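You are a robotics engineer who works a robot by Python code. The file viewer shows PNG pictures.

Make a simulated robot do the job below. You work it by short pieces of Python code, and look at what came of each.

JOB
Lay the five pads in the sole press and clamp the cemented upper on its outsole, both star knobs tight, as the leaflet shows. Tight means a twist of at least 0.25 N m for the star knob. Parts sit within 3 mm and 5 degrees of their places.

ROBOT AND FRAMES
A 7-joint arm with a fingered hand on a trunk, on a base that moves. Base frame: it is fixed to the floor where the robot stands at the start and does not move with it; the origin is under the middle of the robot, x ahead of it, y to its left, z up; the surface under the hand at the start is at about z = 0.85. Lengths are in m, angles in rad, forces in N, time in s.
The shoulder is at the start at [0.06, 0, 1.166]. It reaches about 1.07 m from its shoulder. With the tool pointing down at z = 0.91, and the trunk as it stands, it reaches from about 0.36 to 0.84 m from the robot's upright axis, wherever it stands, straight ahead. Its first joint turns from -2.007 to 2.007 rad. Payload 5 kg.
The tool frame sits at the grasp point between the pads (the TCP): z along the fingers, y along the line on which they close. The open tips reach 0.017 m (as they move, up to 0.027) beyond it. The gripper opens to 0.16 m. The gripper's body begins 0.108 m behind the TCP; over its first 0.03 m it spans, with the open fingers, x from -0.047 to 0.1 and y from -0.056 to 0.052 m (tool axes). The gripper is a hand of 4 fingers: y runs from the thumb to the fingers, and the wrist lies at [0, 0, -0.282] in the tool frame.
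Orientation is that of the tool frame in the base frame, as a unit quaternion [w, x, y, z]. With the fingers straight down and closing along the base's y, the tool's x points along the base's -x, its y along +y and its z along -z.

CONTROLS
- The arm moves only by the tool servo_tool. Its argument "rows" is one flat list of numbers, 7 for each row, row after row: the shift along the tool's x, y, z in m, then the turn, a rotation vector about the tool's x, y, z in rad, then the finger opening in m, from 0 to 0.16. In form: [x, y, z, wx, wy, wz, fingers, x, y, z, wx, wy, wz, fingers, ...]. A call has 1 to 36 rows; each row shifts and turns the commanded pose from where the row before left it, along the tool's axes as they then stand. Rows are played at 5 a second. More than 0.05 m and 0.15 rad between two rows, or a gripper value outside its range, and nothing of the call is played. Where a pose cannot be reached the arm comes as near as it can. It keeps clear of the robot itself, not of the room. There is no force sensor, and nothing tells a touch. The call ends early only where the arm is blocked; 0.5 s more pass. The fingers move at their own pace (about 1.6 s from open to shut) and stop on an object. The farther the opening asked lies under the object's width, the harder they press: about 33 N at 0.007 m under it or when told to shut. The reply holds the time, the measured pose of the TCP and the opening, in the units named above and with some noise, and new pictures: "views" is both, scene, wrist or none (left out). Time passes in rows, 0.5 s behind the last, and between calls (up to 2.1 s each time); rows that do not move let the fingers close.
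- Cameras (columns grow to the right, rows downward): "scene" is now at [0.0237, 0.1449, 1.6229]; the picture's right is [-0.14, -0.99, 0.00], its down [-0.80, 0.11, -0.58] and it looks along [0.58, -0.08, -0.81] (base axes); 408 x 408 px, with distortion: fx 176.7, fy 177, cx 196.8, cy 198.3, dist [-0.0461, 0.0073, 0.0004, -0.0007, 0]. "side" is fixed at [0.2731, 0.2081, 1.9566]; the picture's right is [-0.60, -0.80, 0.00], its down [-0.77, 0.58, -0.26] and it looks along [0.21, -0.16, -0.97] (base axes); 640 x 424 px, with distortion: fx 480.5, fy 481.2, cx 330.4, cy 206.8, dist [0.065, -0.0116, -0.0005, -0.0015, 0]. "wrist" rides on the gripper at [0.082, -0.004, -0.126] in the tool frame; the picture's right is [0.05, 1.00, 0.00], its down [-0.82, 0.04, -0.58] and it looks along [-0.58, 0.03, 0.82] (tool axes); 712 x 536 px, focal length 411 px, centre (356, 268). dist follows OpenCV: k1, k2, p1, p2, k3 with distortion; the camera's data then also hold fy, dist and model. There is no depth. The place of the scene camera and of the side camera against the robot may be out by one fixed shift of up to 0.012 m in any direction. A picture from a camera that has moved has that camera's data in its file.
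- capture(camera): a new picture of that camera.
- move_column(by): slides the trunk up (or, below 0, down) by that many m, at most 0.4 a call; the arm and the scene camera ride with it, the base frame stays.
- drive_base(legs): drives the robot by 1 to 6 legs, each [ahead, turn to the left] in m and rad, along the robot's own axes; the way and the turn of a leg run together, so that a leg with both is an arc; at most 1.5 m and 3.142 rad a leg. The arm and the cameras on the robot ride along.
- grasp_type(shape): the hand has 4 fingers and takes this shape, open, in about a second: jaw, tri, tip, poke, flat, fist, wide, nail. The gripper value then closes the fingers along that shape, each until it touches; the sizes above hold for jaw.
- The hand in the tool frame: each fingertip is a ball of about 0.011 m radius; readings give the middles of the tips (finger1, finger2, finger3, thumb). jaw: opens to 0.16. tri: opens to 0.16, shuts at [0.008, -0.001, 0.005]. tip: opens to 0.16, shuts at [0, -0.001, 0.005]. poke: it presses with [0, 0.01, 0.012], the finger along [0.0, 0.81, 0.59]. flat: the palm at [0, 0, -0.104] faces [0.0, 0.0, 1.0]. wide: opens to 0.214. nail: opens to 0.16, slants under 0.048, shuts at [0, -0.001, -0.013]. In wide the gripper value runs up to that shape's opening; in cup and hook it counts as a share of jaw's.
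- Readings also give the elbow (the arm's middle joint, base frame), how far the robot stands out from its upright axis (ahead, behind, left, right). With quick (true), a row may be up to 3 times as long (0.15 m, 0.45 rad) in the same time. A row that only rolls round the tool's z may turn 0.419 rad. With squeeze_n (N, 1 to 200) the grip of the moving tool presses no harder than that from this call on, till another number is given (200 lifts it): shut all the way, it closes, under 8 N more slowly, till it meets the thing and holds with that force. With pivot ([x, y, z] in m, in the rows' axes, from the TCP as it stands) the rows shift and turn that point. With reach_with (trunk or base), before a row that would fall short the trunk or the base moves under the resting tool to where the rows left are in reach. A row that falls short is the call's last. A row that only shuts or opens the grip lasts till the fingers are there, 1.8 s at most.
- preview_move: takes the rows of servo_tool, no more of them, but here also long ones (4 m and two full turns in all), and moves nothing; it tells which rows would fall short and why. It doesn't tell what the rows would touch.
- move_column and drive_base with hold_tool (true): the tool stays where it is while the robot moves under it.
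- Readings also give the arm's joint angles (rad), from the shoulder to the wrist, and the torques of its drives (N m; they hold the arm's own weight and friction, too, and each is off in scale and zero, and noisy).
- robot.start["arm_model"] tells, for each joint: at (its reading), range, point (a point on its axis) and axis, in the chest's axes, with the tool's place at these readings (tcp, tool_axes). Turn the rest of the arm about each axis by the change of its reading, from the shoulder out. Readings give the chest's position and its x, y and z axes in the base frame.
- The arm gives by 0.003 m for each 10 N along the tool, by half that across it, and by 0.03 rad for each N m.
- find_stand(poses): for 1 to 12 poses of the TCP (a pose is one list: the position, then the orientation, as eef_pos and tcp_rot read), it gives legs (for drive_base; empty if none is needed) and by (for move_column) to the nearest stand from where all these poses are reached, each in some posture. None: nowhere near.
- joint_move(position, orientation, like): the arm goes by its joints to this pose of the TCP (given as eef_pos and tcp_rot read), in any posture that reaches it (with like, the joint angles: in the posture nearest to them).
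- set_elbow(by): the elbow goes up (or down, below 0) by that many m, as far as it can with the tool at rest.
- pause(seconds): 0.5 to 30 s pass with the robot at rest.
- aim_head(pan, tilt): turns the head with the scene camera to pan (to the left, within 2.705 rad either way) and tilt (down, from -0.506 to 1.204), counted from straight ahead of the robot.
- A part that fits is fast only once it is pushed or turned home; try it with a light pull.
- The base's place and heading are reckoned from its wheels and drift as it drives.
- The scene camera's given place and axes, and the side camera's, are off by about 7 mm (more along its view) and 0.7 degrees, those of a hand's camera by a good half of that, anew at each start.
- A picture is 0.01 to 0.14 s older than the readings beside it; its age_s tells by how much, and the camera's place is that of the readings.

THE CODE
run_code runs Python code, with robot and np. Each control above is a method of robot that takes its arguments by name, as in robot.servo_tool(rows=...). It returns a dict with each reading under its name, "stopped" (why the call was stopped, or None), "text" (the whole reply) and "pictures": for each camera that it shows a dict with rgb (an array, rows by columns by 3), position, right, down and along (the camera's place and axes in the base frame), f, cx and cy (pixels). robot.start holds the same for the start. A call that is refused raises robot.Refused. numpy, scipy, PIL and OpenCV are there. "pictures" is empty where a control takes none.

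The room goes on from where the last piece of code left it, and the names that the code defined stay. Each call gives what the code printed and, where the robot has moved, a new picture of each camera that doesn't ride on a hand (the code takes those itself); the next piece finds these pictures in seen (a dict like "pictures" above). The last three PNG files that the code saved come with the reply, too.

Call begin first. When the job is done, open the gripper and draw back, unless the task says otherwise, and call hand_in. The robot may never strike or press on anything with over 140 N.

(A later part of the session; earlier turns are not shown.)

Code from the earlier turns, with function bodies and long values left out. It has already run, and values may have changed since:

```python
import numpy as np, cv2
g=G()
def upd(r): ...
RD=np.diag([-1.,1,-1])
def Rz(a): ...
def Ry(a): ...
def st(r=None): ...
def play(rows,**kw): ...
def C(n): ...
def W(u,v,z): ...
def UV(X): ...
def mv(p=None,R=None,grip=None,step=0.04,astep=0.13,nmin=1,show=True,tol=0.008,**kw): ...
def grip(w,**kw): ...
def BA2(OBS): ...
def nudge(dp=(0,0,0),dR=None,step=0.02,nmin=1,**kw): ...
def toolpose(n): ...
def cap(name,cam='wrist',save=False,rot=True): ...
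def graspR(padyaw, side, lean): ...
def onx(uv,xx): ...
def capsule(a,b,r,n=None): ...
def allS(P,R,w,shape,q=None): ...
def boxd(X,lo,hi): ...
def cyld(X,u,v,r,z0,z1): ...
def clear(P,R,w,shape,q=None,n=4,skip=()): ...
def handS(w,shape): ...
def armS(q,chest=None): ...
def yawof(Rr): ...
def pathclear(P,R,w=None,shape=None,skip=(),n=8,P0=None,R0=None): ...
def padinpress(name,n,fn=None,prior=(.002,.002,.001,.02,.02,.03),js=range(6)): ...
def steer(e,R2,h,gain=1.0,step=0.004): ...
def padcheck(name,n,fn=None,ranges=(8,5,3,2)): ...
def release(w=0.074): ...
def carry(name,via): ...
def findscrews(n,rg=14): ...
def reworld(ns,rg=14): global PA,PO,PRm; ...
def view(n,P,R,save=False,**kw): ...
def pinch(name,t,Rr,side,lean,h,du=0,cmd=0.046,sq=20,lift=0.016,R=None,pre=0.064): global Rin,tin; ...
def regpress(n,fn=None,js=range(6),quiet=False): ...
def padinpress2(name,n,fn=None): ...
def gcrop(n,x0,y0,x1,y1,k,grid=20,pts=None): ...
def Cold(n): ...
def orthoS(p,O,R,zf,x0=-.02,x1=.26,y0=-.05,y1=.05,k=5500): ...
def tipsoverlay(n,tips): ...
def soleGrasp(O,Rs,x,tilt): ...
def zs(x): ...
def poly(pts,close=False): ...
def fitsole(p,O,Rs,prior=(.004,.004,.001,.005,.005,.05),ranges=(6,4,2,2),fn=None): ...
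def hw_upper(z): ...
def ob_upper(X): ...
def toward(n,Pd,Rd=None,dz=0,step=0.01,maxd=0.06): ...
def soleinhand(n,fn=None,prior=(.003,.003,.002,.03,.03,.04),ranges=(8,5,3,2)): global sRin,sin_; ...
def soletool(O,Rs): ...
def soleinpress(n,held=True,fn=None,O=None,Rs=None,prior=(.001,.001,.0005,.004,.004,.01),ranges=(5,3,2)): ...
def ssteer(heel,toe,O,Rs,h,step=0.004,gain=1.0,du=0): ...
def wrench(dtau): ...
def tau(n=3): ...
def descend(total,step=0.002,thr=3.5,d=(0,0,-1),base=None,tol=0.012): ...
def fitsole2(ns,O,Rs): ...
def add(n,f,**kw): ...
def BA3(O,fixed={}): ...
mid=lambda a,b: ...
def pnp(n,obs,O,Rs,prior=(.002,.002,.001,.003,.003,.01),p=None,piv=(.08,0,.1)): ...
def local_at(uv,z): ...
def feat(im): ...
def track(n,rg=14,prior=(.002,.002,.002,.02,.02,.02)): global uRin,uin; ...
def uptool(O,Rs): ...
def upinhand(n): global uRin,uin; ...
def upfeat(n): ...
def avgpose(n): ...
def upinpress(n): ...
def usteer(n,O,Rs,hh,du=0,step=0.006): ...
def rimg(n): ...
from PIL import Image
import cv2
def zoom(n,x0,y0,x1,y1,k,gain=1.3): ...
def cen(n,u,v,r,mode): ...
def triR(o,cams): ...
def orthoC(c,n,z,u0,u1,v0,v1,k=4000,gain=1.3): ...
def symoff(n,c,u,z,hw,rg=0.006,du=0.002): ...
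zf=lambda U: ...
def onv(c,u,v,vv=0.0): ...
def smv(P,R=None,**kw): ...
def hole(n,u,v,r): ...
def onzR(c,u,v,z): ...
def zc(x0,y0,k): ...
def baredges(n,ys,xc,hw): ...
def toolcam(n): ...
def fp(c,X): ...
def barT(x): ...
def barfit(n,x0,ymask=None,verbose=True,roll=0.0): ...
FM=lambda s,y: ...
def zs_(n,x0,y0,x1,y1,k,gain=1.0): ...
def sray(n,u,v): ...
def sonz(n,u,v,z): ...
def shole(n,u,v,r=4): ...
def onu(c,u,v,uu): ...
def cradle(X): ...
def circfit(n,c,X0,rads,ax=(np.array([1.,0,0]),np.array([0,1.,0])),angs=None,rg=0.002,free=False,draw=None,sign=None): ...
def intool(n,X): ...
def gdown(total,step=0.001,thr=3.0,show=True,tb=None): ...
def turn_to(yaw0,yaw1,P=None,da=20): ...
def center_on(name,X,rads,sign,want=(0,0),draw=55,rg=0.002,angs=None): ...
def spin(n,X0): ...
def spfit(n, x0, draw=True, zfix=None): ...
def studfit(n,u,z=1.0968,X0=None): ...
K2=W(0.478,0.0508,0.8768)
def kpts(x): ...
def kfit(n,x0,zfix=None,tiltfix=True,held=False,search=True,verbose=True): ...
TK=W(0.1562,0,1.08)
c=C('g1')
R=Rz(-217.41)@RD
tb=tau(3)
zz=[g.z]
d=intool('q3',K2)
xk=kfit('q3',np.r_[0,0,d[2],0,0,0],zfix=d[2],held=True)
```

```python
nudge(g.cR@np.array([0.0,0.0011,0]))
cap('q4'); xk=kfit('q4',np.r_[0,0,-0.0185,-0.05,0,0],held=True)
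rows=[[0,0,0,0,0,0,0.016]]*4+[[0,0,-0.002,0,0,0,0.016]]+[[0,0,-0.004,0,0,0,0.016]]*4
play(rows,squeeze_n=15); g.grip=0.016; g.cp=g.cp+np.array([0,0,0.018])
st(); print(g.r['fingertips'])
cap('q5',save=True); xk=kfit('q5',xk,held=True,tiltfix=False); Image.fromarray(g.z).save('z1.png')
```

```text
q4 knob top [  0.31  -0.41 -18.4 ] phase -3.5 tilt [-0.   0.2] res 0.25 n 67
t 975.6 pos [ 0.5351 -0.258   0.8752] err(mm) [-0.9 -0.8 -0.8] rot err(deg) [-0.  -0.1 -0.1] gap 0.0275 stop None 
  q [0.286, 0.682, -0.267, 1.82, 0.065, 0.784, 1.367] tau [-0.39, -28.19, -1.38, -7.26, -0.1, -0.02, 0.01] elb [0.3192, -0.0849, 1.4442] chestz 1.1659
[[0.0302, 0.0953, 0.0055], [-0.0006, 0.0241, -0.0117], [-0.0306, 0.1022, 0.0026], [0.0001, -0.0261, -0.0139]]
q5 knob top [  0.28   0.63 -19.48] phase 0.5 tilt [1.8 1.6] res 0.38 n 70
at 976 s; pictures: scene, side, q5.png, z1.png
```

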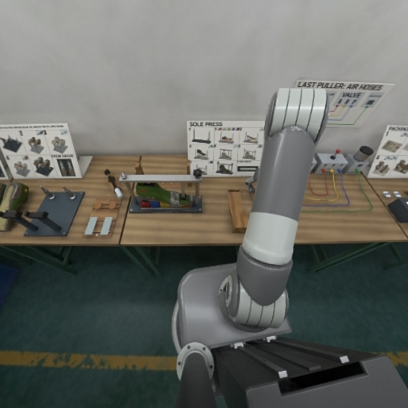

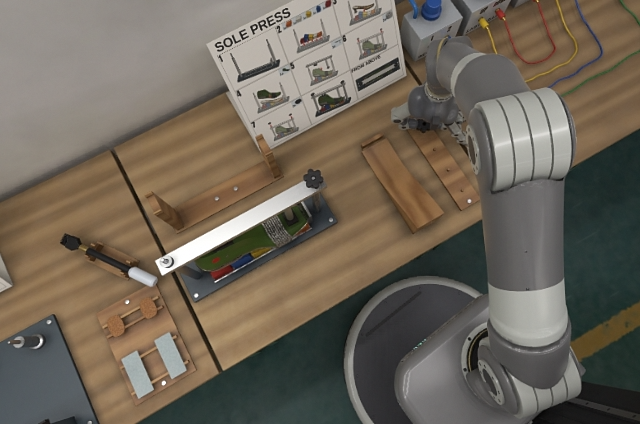

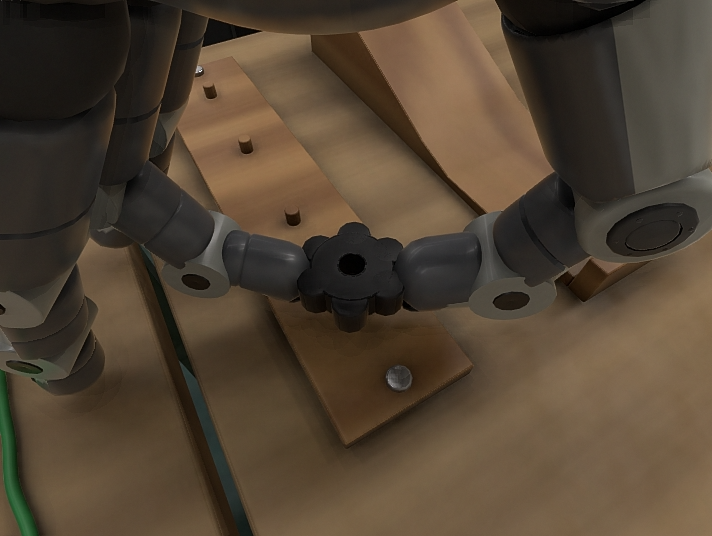

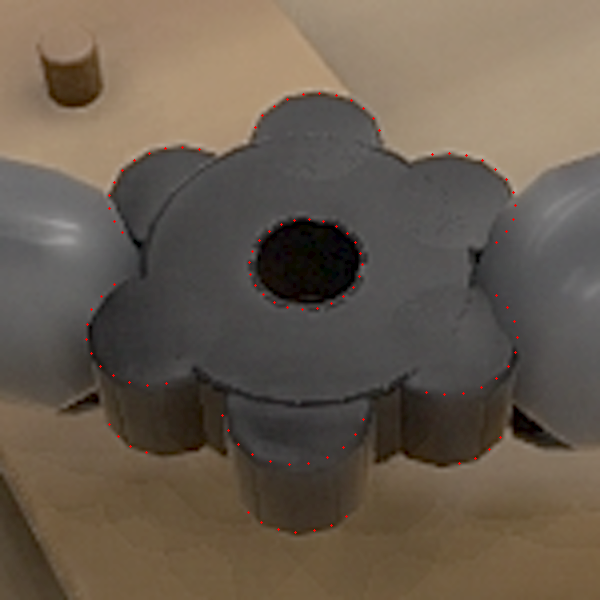

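```python
mv(np.r_[g.cp[:2],1.0],g.cR,step=0.02,show=False)
mv(W(0.38,-0.01,1.16),Rz(-170)@RD,step=0.025,astep=0.12,show=False)
mv(W(0.1,-0.02,1.17),Rz(-97)@RD,step=0.03,astep=0.12,show=False)
mv(W(-0.1535,0.0008,1.16),Rz(-50)@RD,step=0.03,astep=0.12,show=False)
mv(W(-0.1535,0.0008,1.144),g.cR,step=0.01,show=False); st()
cap('r1'); xk=kfit('r1',xk,held=True,tiltfix=False,search=False,zfix=-0.0186); X,d=studfit('r1',-0.1535); zz=[g.z]
mv(W(-0.1535,0.0008,1.144),Rz(45)@RD,astep=0.14,show=False); st()
cap('r2',save=True); xk=kfit('r2',xk,held=True,tiltfix=False,search=False,zfix=-0.0186); X,d=studfit('r2',-0.1535); zz.append(g.z)
Image.fromarray(np.hstack(zz)).save('z1.png')
```

```text
t 985.4 pos [0.5652 0.3764 1.145 ] err(mm) [-2.6  0.2  1. ] rot err(deg) [-0.1  0.2 -0.2] gap 0.0274 stop None 
  q [-0.424, 0.576, 0.339, 1.234, -0.674, 1.632, -0.431] tau [-0.04, -29.78, 3.73, -10.56, -0.01, -0.03, -0.01] elb [0.2749, 0.114, 1.4696] chestz 1.1659
r1 knob top [ -0.12   0.57 -18.63] phase -0.4 tilt [-0.   0.2] res 0.25 n 71
stud [-154.     0.1 1096.8] dr -0.08 rs 0.15 in tool [ 0.6  2.1 47.5] px [349.6 349.5]
t 988.1 pos [0.5675 0.3763 1.1437] err(mm) [-0.3  0.1 -0.3] rot err(deg) [ 0.   0.  -0.1] gap 0.0274 stop None 
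  q [-0.258, 0.628, 0.627, 1.23, -0.86, 1.667, -2.004] tau [-0.07, -29.48, 6.1, -9.88, 0.01, 0.07, 0.04] elb [0.3011, 0.0889, 1.4591] chestz 1.1657
r2 knob top [ -0.19   0.65 -18.67] phase -0.3 tilt [0.6 0.4] res 0.25 n 71
stud [-154.8   -0.3 1096.8] dr 0.06 rs 0.05 in tool [-1.1  2.1 48.2] px [349.8 346.6]
at 988 s; pictures: scene, side, r2.png, z1.png
```

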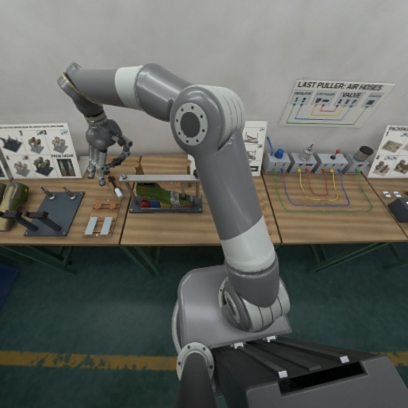

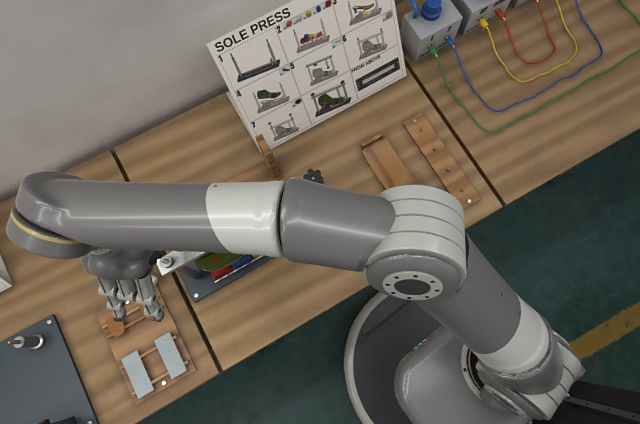

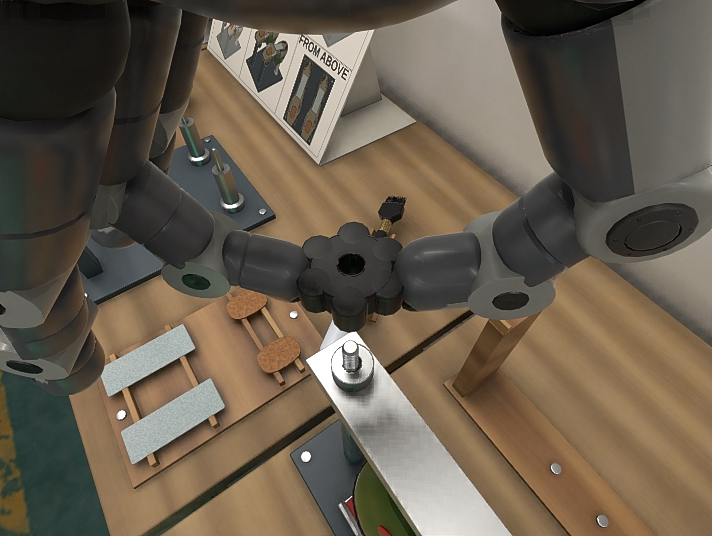

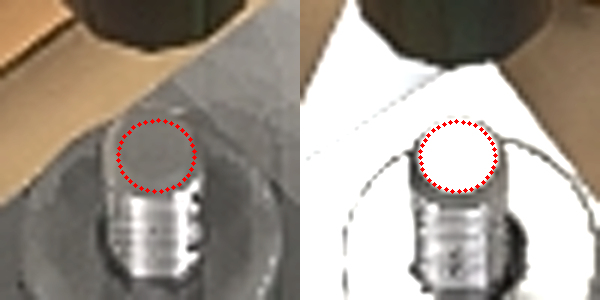

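```python
nudge(g.cR@np.array([-0.0007,0.0015,0])); nudge([0,0,-0.002])
cap('r3'); X,d=studfit('r3',-0.1535)
nudge(g.cR@np.array([0.5*(d[0]+0.0001),0.6*(d[1]-0.0006),0]))
mv(np.r_[g.cp[:2],1.100],g.cR,step=0.007,show=False)
tb=tau(3)
hit=gdown(0.016,0.002,2.5,tb=tb); print(hit)
if not hit: hit=gdown(0.009,0.001,3.0,tb=tb); print(hit)
cap('r4',save=True); xk1=kfit('r4',xk,held=True,tiltfix=False,search=False); Image.fromarray(g.z).save('z1.png')
P,R=toolpose('r4'); print(np.round(UV(P+R@xk1[:3])*1e3,1))
```

```text
stud [-154.    -0.2 1096.8] dr -0.00 rs 0.04 in tool [-1.   1.  46.1] px [352. 345.]
0 1098.0 1096.7 [-0.4   0.16 -0.12  0.17 -0.   -0.01  0.03] [ 0.1 -0.4  0.5]
1 1096.0 1094.9 [-0.38  0.48 -0.15  0.32  0.04 -0.04  0.01] [ 0.  -0.4  1. ]
2 1094.0 1093.4 [-0.66  0.37  0.08  0.09  0.1   0.05 -0.01] [-0.1 -1.   0.3]
3 1092.0 1091.1 [-0.3   0.05  0.15  0.31  0.08 -0.08  0.  ] [ 0.7 -0.1  0.7]
4 1090.0 1090.0 [-1.22  0.17  1.06  0.18  0.37 -0.37  0.  ] [ 0.8 -2.   1.2]
5 1088.0 1088.0 [-0.46  0.24  0.67  0.29  0.26 -0.31 -0.01] [ 0.7 -0.8  1.3]
6 1086.0 1086.2 [-0.62  0.62  0.3   0.04  0.09 -0.2   0.02] [-0.5 -1.5  1. ]
7 1084.0 1084.3 [-0.34 -0.04  0.36  0.22  0.08 -0.26  0.02] [ 0.6 -0.5  0.9]
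False
0 1083.0 1082.4 [-0.58  0.3   0.65 -0.05  0.16 -0.26  0.02] [-0.1 -1.5  0.7]
1 1082.0 1080.8 [-0.77 -0.48  0.98 -0.14  0.19 -0.52  0.  ] [ 0.7 -1.4  0.6]
2 1081.0 1080.8 [-1.56  0.03  1.12 -0.7   0.25 -0.66  0.02] [-1.  -3.7  0.5]
3 1080.0 1080.6 [-1.48  1.34  1.04 -0.04  0.32 -0.67  0.02] [-1.1 -3.9  2.5]
4 1079.0 1080.3 [-1.47  2.44  0.83  0.48  0.36 -0.67  0.01] [-1.4 -4.1  4.2]
True
r4 knob top [  0.35   0.39 -19.51] phase 0.4 tilt [0.8 0.7] res 0.31 n 72
[-154.2   -1.2 1099.7]
at 1003 s; pictures: scene, side, r4.png, z1.png
```

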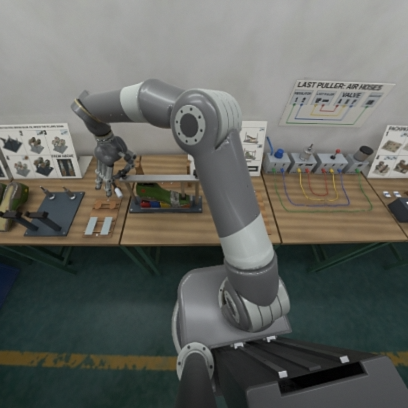

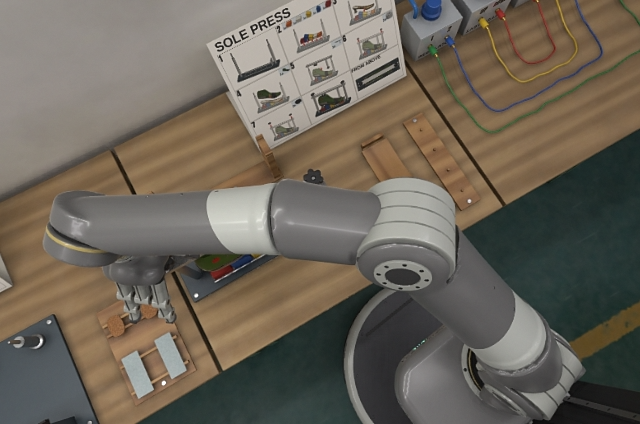

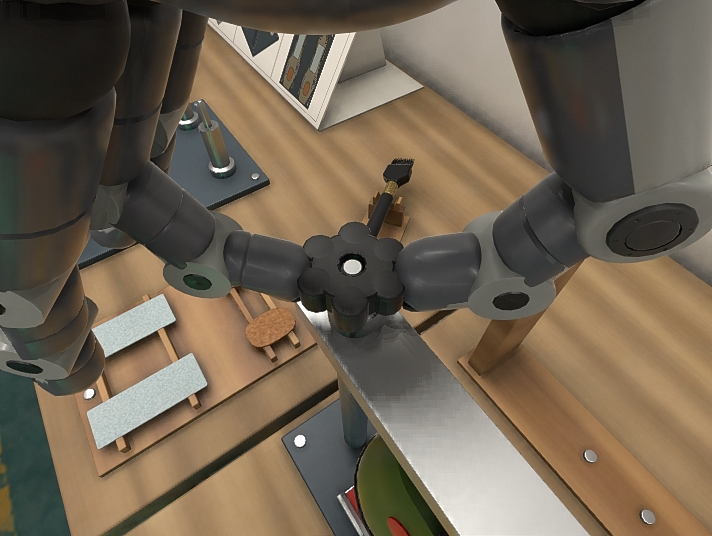

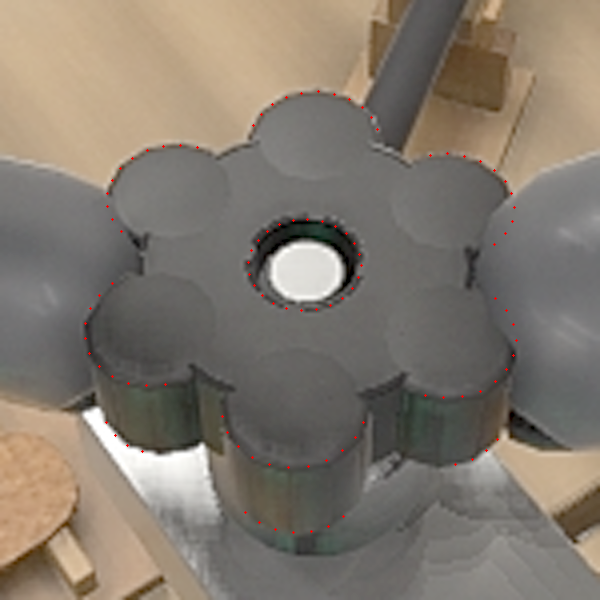

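```python
def kdepth(n,xk):
    c=toolcam(n); o=c['position']; best=None
    im=cv2.GaussianBlur(rimg(n).astype('f4').mean(2),(0,0),2.0)
    for dz in np.arange(-0.007,0.003,0.0005):
        p=fp(c,xk[:3]+[0,0,dz])[0]; v=im[int(round(p[1])),int(round(p[0]))]
        if best is None or v>best[0]+1e-6: best=(v,dz)
    X,dr,rs,nn=circfit(n,c,xk[:3]+[0,0,getattr(g,'kd',0.001)],[0.0029],sign=[-1],rg=0.001)
    t=(o[0]-X[0])/(X[2]-o[2]); dep=(X[2]-xk[2])+(X[0]-xk[0])/t
    print('   stud top below knob top %.2f mm (dy %.2f dr %.2f rs %.2f)'%(dep*1e3,(X[1]-xk[1])*1e3,dr*1e3,rs)); g.kd=dep
    return dep
def roll(deg,w=None,per=20,**kw):
    # clockwise seen from above (yaw falls) for deg>0
    n=max(1,int(np.ceil(abs(deg)/per))); w=g.grip if w is None else w
    play([[0,0,0,0,0,np.radians(deg)/n,w]]*n,**kw); g.cR=Rz(-deg)@g.cR; g.grip=w
    if g.r['stopped'] or 'out of reach' in g.r['text']: print(g.r['text'])
def kyaw(): return np.degrees(np.arctan2(g.cR[1,1],g.cR[0,1]))-90
g.kd=0.001; kdepth('r4',xk1)
nudge([-0.0003,-0.0009,0])
zz=[]
for i in range(3):
    roll(60,per=15); t=tau(2); print(i,'yaw %.0f'%kyaw(),np.round(t,2),np.round(wrench(t-tb),2),np.round(g.r['joint angles'],2),np.round((np.array(g.r['eef_pos'])-g.cp)*1e3,1))
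    cap('r5'); xk1=kfit('r5',xk1,held=True,tiltfix=False,search=False); kdepth('r5',xk1); zz.append(g.z)
Image.fromarray(np.hstack(zz)).save('z1.png')
```

```text
stud top below knob top 0.96 mm (dy -0.10 dr 0.10 rs 0.04)
0 yaw -15 [ -0.47 -28.62   5.28  -8.62   0.38  -0.09   0.04] [-0.3   0.29  3.06 -0.4  -0.15  0.01] [-0.35  0.63  0.44  1.34 -0.69  1.45 -0.92] [-1.1 -0.9 -0.1]
r5 knob top [ -0.     0.61 -19.61] phase 0.3 tilt [0.9 0.9] res 0.32 n 70
   stud top below knob top 0.84 mm (dy -0.12 dr 0.10 rs 0.04)
1 yaw -75 [ -0.99 -29.29   3.93  -8.9    0.34  -0.18   0.04] [-0.67  1.16  2.4  -0.63 -0.13  0.01] [-0.48  0.61  0.24  1.34 -0.56  1.44  0.06] [-1.  -0.9 -0.3]
r5 knob top [ -0.11   0.48 -19.57] phase -0.2 tilt [-0.7  0.7] res 0.28 n 70
   stud top below knob top 0.53 mm (dy 0.13 dr 0.10 rs 0.04)
2 yaw -135 [ -0.37 -28.83   1.8   -9.01  -0.01  -0.16   0.05] [-2.66  2.74  2.06 -0.66 -0.54  0.03] [-0.59  0.6   0.07  1.34 -0.45  1.43  1.05] [-1.1 -0.3  0.1]
r5 knob top [ -0.32   0.5  -19.54] phase -0.5 tilt [-1.   1.1] res 0.31 n 79
   stud top below knob top 0.62 mm (dy 0.25 dr 0.16 rs 0.07)
at 1007 s; pictures: scene, side, z1.png
```

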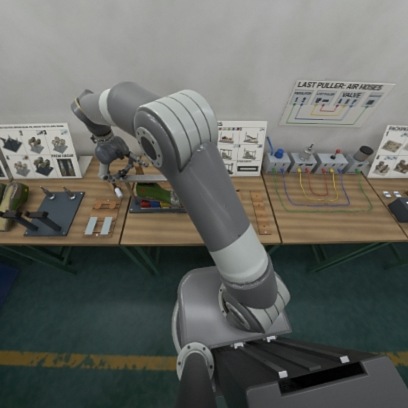

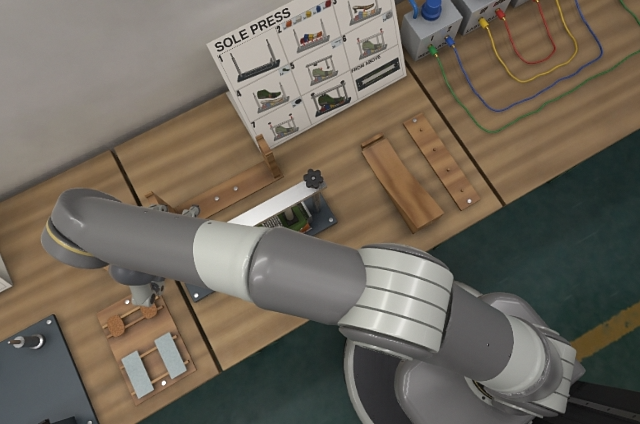

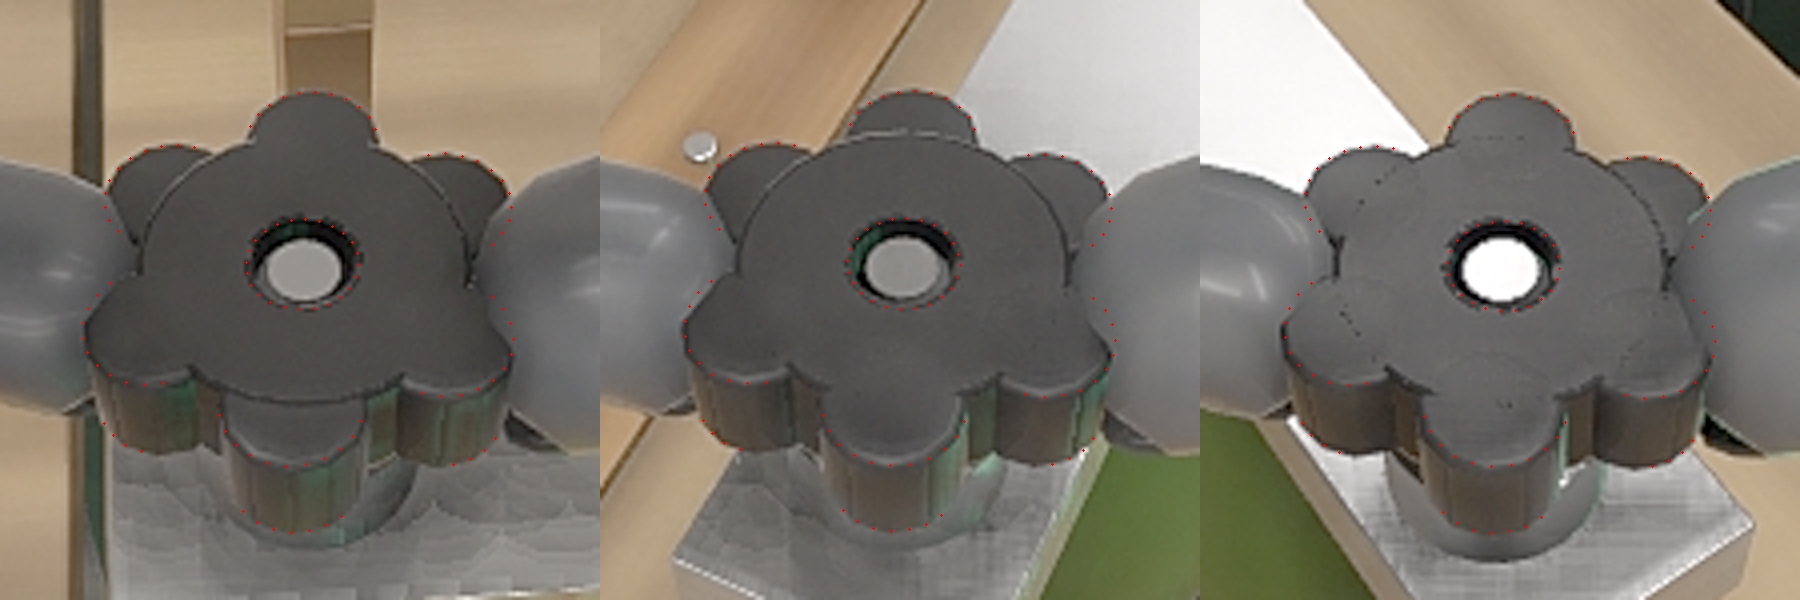

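```python
t0=tau(3)
nudge([0,0,0.003],step=0.001); t=tau(3); print(np.round(wrench(t-t0),2),np.round((np.array(g.r['eef_pos'])-g.cp)*1e3,1))
cap('r6'); xk1=kfit('r6',xk1,held=True,tiltfix=False,search=False); kdepth('r6',xk1)
nudge([0,0,-0.002])
play([[0,0,0,0,0,0,0.028]]*2+[[0,0,0,0,0,0,0.034]]*2+[[0,0,0,0,0,0,0.044]]*2,squeeze_n=200); g.grip=0.044
cap('r7'); xk1=kfit('r7',xk1,held=True,tiltfix=True,search=False); kdepth('r7',xk1)
g.heelphase=(kyaw(),np.degrees(xk1[3])); print(g.heelphase, np.round(UV(g.cp)*1e3,1))
nudge([0,0,0.075],step=0.012)
upd(robot.grasp_type(shape='jaw')); g.grip=0.16
smv(W(-0.155,-0.05,1.16),Rz(-50)@RD,step=0.03)
smv(W(-0.153,-0.09,1.13),Rz(-7.41)@Ry(-25)@RD,step=0.03)
R=Rz(-7.41)@Ry(-42)@RD
smv(W(-0.15,-0.065,1.045),R,step=0.02); st()
cap('s1'); print(UV(np.array(C('s1')['position'])))
Image.fromarray(rimg('s1')).save('z2.png')
```

```text
[ 0.93  0.26 -5.97 -0.26  0.33 -0.01] [-0.7  0.5 -1.4]
r6 knob top [ -0.41   0.75 -18.4 ] phase 0.2 tilt [-0.8  1. ] res 0.26 n 77
   stud top below knob top 0.58 mm (dy 0.15 dr 0.16 rs 0.07)
r7 knob top [ -1.07   0.82 -17.84] phase -0.1 tilt [-0.1  0.2] res 0.17 n 67
   stud top below knob top 0.41 mm (dy 0.14 dr 0.20 rs 0.05)
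(np.float64(-134.99999999999994), np.float64(-0.10491543975461036)) [-154.6   -0.1 1080. ]
clear [('knobL', 57), ('postL', 66), ('bar', 81), ('shoe', 112)] q [-0.66  0.46  0.06  1.35 -0.5   1.59 -0.45] lim 0.77 ikerr 0.0
clear [('knobL', 59), ('postL', 67), ('bar', 83), ('shoe', 105)] q [-0.65  0.26  0.33  1.8  -0.89  1.13 -0.48] lim 0.58 ikerr 0.0
clear [('shoe', 29), ('bar', 36), ('knobL', 67), ('postL', 77)] q [-0.67  0.4   0.39  2.   -1.5   1.02  0.2 ] lim 0.56 ikerr 0.0
t 1021.1 pos [0.4996 0.3812 1.0443] err(mm) [-2.5 -0.  -0.7] rot err(deg) [0.1 0.1 0.4] gap 0.1596 stop None 
  q [-0.787, 0.38, 0.258, 2.011, -1.438, 0.956, 0.199] tau [-0.37, -24.08, 2.46, -8.27, -0.95, 0.05, 0.13] elb [0.1816, 0.1351, 1.508] chestz 1.1646
[-0.1434 -0.2109  1.0881]
at 1021 s; pictures: scene, side, z2.png
```

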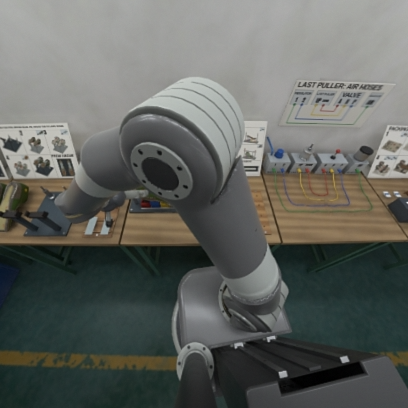

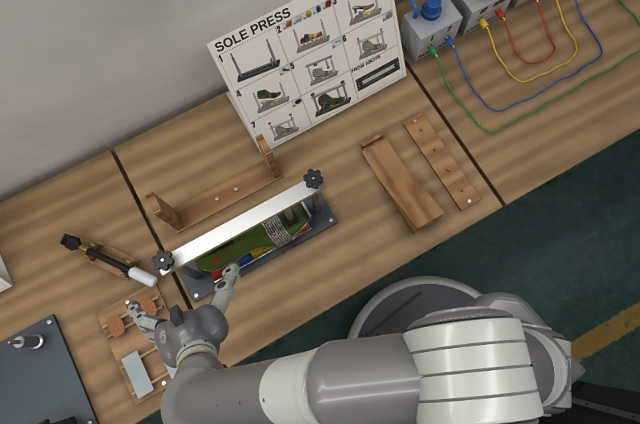

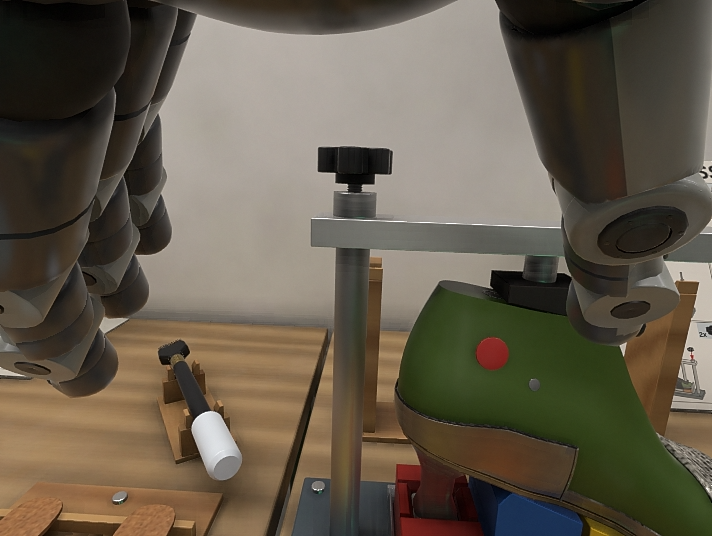

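```python
Image.fromarray(zoom('s1',300,135,410,275,7,1.3)).save('z1.png')
c=C('s1'); im=cv2.GaussianBlur(rimg('s1').astype('f4').mean(2),(0,0),0.6)
for x in (339,342,368,371):
    col=im[140:260,x]; d=np.gradient(col); pk=[i for i in range(1,len(d)-1) if abs(d[i])>6 and abs(d[i])>=abs(d[i-1]) and abs(d[i])>abs(d[i+1])]
    print(x,[(140+i,int(d[i]),round(onv(c,x,140+i,-0.006)[2]*1e3,1)) for i in pk])
```

```text
339 [(146, -52, np.float64(1099.8)), (173, -11, np.float64(1087.2)), (183, 66, np.float64(1082.4)), (191, -22, np.float64(1078.5)), (193, -14, np.float64(1077.6)), (218, 44, np.float64(1065.3)), (220, -44, np.float64(1064.3)), (247, -18, np.float64(1050.6))]
342 [(146, -53, np.float64(1099.9)), (173, -6, np.float64(1087.2)), (183, 73, np.float64(1082.4)), (190, -24, np.float64(1079.1)), (194, -40, np.float64(1077.1)), (218, 55, np.float64(1065.3)), (220, -43, np.float64(1064.3)), (247, -25, np.float64(1050.6))]
368 [(147, -57, np.float64(1099.7)), (184, 66, np.float64(1082.4)), (191, -27, np.float64(1079.0)), (195, -19, np.float64(1077.1)), (219, 59, np.float64(1065.3)), (221, -46, np.float64(1064.3)), (248, -16, np.float64(1050.6))]
371 [(148, -53, np.float64(1099.3)), (184, 63, np.float64(1082.4)), (192, -23, np.float64(1078.6)), (194, -10, np.float64(1077.6)), (219, 55, np.float64(1065.3)), (221, -43, np.float64(1064.3)), (249, 22, np.float64(1050.1)), (257, -16, np.float64(1046.0))]
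at 1021 s; pictures: z1.png
```

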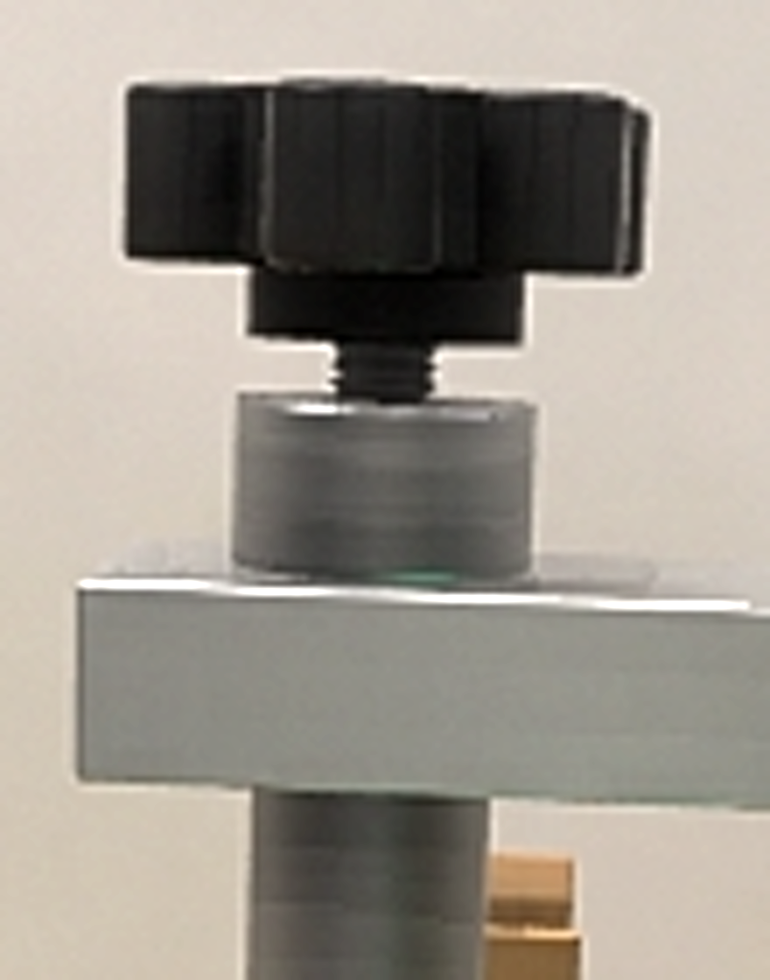

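```python
smv(W(-0.153,-0.09,1.13),Rz(-7.41)@Ry(-25)@RD,step=0.03)
smv(W(-0.1545,-0.0,1.17),Rz(45)@RD,step=0.03)
upd(robot.grasp_type(shape='tip')); g.grip=0.16
grip(0.048)
HK=W(-0.1546,-0.0001,1.0978)
mv(HK+[0,0,0.02],Rz(45)@RD,step=0.015,show=False); st()
cap('t1'); xk=kfit('t1',np.r_[0,0,0.02,0,0,0],zfix=0.02); zz=[g.z]
nudge(g.cR@np.array([0.6*xk[0],0.6*xk[1],0]))
mv(np.r_[g.cp[:2],1.096],g.cR,step=0.006,show=False); st(); print(g.r['fingertips'])
cap('t2',save=True); xk=kfit('t2',np.r_[0,0,-0.0018,0,0,0],held=True); g.kd=0.0005; kdepth('t2',xk); zz.append(g.z)
Image.fromarray(np.hstack(zz)).save('z1.png')
```

```text
clear [('shoe', 29), ('bar', 36), ('knobL', 67), ('postL', 77)] q [-0.71  0.26  0.26  1.79 -0.86  1.12 -0.5 ] lim 0.57 ikerr 0.0
clear [('bar', 67), ('knobL', 72), ('postL', 82), ('shoe', 101)] q [-0.41  0.58  0.38  1.17 -0.73  1.72 -2.12] lim 0.88 ikerr 0.0
gap 0.0495 [[0.0301, 0.123, -0.0134], [0.0003, 0.0343, 0.0056], [-0.0297, 0.1162, -0.0079], [0.0005, -0.0383, 0.0041]]
t 1029.5 pos [0.5664 0.3795 1.1176] err(mm) [-0.7  2.1 -0.2] rot err(deg) [0.4 0.  0.1] gap 0.0494 stop None 
  q [-0.33, 0.613, 0.494, 1.281, -0.744, 1.566, -2.0] tau [0.32, -29.94, 5.47, -9.7, 0.18, -0.1, 0.0] elb [0.2883, 0.0991, 1.4607] chestz 1.1645
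t1 knob top [ 0.6  -2.07 19.77] phase 0.4 tilt [-0.  0.] res 0.29 n 95
t 1031.4 pos [0.5676 0.3766 1.0958] err(mm) [-0.1  0.3 -0.2] rot err(deg) [0.4 0.  0.1] gap 0.0494 stop None 
  q [-0.323, 0.628, 0.494, 1.314, -0.731, 1.506, -1.972] tau [0.31, -30.21, 5.51, -9.54, 0.17, -0.11, 0.04] elb [0.298, 0.0995, 1.4595] chestz 1.1645
[[0.0301, 0.123, -0.0134], [0.0003, 0.0343, 0.0056], [-0.0304, 0.1216, -0.0138], [0.0005, -0.0383, 0.0041]]
t2 knob top [ 0.97  1.06 -3.66] phase 0.9 tilt [0.1 0.2] res 0.35 n 67
   stud top below knob top 0.53 mm (dy -0.04 dr 0.13 rs 0.06)
at 1031 s; pictures: scene, side, t2.png, z1.png
```

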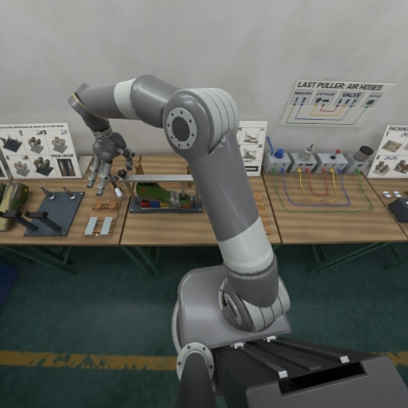

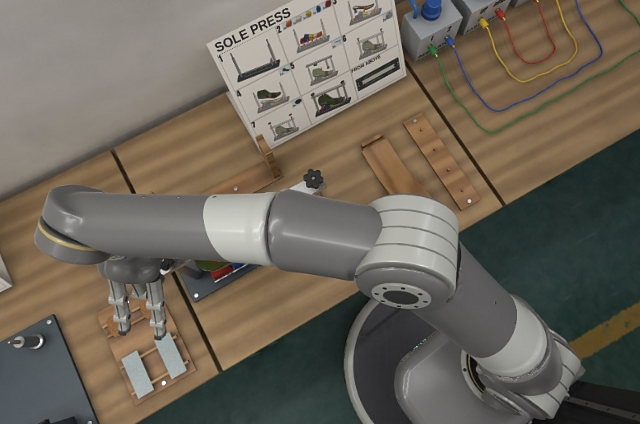

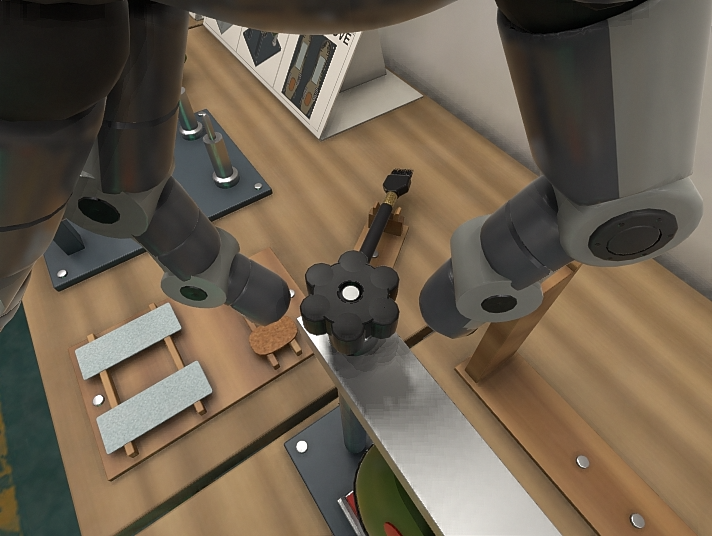

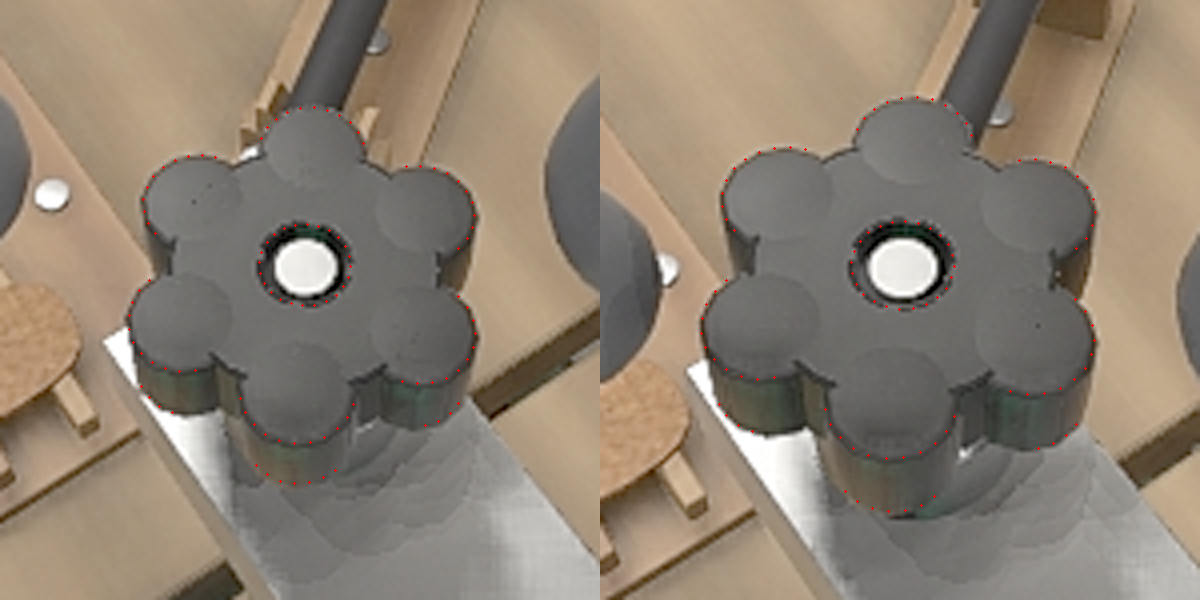

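```python
nudge(g.cR@np.array([0.0001,0.0006,0]))
def kclose(sq=15,w=0.016):
    play([[0,0,0,0,0,0,0.036]]+[[0,0,0,0,0,0,w]]*2,squeeze_n=sq); g.grip=w
def kopen(w=0.048):
    play([[0,0,0,0,0,0,0.032]]+[[0,0,0,0,0,0,w]]*1); g.grip=w
def krep(n='t',held=True,zf=None,nt=2):
    global xk
    t=tau(nt); cap(n); xk=kfit(n,xk,held=held,tiltfix=True,search=False,zfix=zf,verbose=False)
    print('yaw %.0f z %.1f'%(kyaw(),g.cp[2]*1e3),'tau',np.round(t,2),'q3 %.2f q7 %.2f'%(g.r['joint angles'][2],g.r['joint angles'][6]),'gap %.1f'%(g.r['finger_gap']*1e3),'knob',np.round(xk[:3]*1e3,1),'ph %.1f'%np.degrees(xk[3]))
    return t
krep(); kclose(); krep(); print(g.r['fingertips']); zz=[]
for i in range(3):
    roll(90,per=18); krep(); kdepth('t',xk); zz.append(g.z)
print(g.r['fingertips'])
Image.fromarray(np.hstack(zz)).save('z1.png'); Image.fromarray(rimg('t')).save('z2.png')
```

```text
yaw 45 z 1096.0 tau [ -0.11 -30.18   5.38  -9.64   0.11   0.02   0.03] q3 0.49 q7 -1.97 gap 49.4 knob [ 0.9  1.  -3.3] ph 1.1
yaw 45 z 1096.0 tau [ -0.26 -30.97   5.36 -10.8   -0.07  -0.2    0.03] q3 0.50 q7 -1.97 gap 28.5 knob [ 0.4  0.6 -3.7] ph 1.1
[[0.0302, 0.0998, 0.0025], [-0.0007, 0.0243, 0.0062], [-0.0302, 0.1082, -0.0007], [-0.0002, -0.0273, 0.0039]]
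yaw -45 z 1096.0 tau [ -1.4  -32.52   4.48 -10.58   0.57   0.18   0.02] q3 0.21 q7 -0.50 gap 28.2 knob [ 0.   0.1 -3.2] ph 0.5
   stud top below knob top -0.02 mm (dy -0.03 dr 0.12 rs 0.06)
yaw -135 z 1096.0 tau [ -1.93 -32.88   2.12 -12.41   0.54  -0.72   0.06] q3 -0.06 q7 0.98 gap 27.4 knob [-0.7  0.4 -2.6] ph -0.1
   stud top below knob top -0.06 mm (dy 0.12 dr 0.19 rs 0.09)
yaw -225 z 1096.0 tau [ -0.76 -32.03  -1.73 -11.5    0.2   -0.22   0.03] q3 -0.39 q7 2.41 gap 27.0 knob [-0.1  0.7 -2.9] ph 0.3
   stud top below knob top -0.64 mm (dy 0.04 dr 0.15 rs 0.06)
[[0.0302, 0.0998, 0.0025], [-0.0009, 0.0246, 0.0061], [-0.0302, 0.1082, -0.0007], [0.0004, -0.0261, 0.0042]]
at 1040 s; pictures: scene, side, z1.png, z2.png
```

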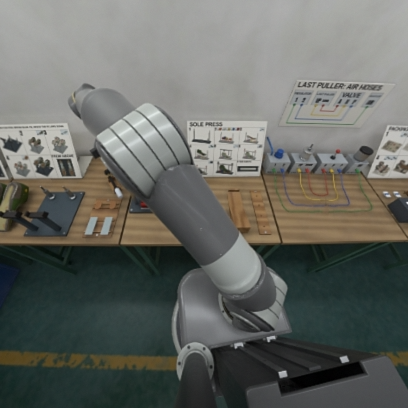

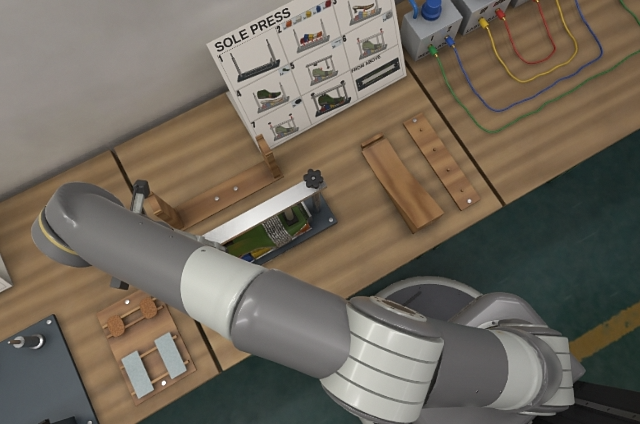

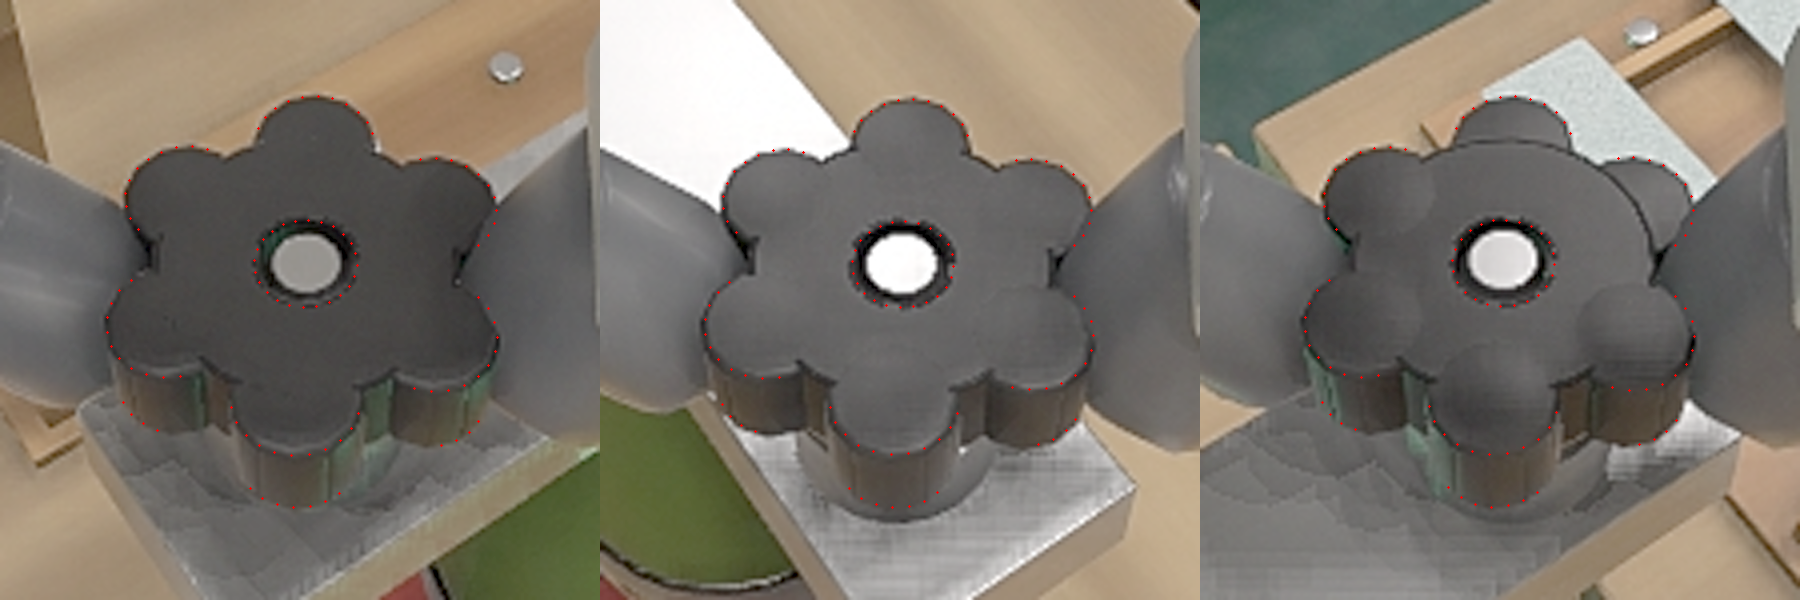

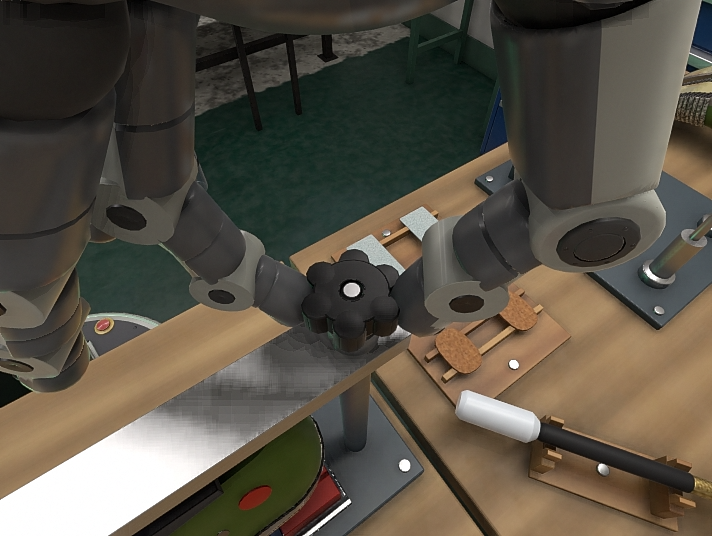

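```python
def regrip(back=300,dz=-0.001,sq=15):
    global xk
    kopen(); roll(-back,per=20)
    if dz: nudge([0,0,dz])
    krep(nt=1)
    if abs(xk[0])>0.0022 or abs(xk[1]-0.0005)>0.0018 or abs(np.degrees(xk[3]))>8: raise RuntimeError('off centre')
    kclose(sq)
zz=[]
for k in range(2):
    regrip(300,dz=-0.0003 if k==0 else -0.001)
    for i in range(2):
        roll(150,per=19); t=krep(); kdepth('t',xk)
        if abs(t[6]-0.035)>0.1: break
    zz.append(g.z)
Image.fromarray(np.hstack(zz)).save('z1.png')
```

```text
yaw 75 z 1095.7 tau [ -0.55 -29.37   6.02  -9.59   0.     0.     0.08] q3 0.59 q7 -2.47 gap 48.8 knob [-0.1  2.  -1.8] ph 0.8
yaw -75 z 1095.7 tau [ -0.12 -32.61   2.74 -11.64   0.05  -0.5    0.06] q3 0.12 q7 -0.01 gap 30.6 knob [-0.2  0.3 -2.2] ph 0.3
   stud top below knob top -1.16 mm (dy -0.08 dr 0.12 rs 0.03)
yaw -225 z 1095.7 tau [  1.21 -31.78  -3.66 -11.19  -0.7   -0.63   0.03] q3 -0.39 q7 2.42 gap 28.8 knob [ 0.2  0.8 -2.8] ph 0.3
   stud top below knob top -1.83 mm (dy 0.08 dr 0.12 rs 0.05)
yaw 75 z 1094.7 tau [ -0.35 -29.42   6.05  -9.31   0.1   -0.03   0.1 ] q3 0.59 q7 -2.46 gap 49.7 knob [ 0.   1.  -2.7] ph 1.5
yaw -75 z 1094.7 tau [  1.68 -30.52   0.8  -10.07  -0.72  -0.54   0.02] q3 0.13 q7 -0.01 gap 29.5 knob [-0.1  0.2 -1.9] ph 0.6
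   stud top below knob top -2.05 mm (dy -0.03 dr 0.08 rs 0.05)
yaw -225 z 1094.7 tau [ -0.44 -29.82  -1.67 -10.52   0.    -0.21   0.04] q3 -0.38 q7 2.41 gap 29.6 knob [ 0.4  0.1 -2.3] ph 0.4
   stud top below knob top -2.90 mm (dy 0.10 dr 0.10 rs 0.03)
at 1065 s; pictures: scene, side, z1.png
```

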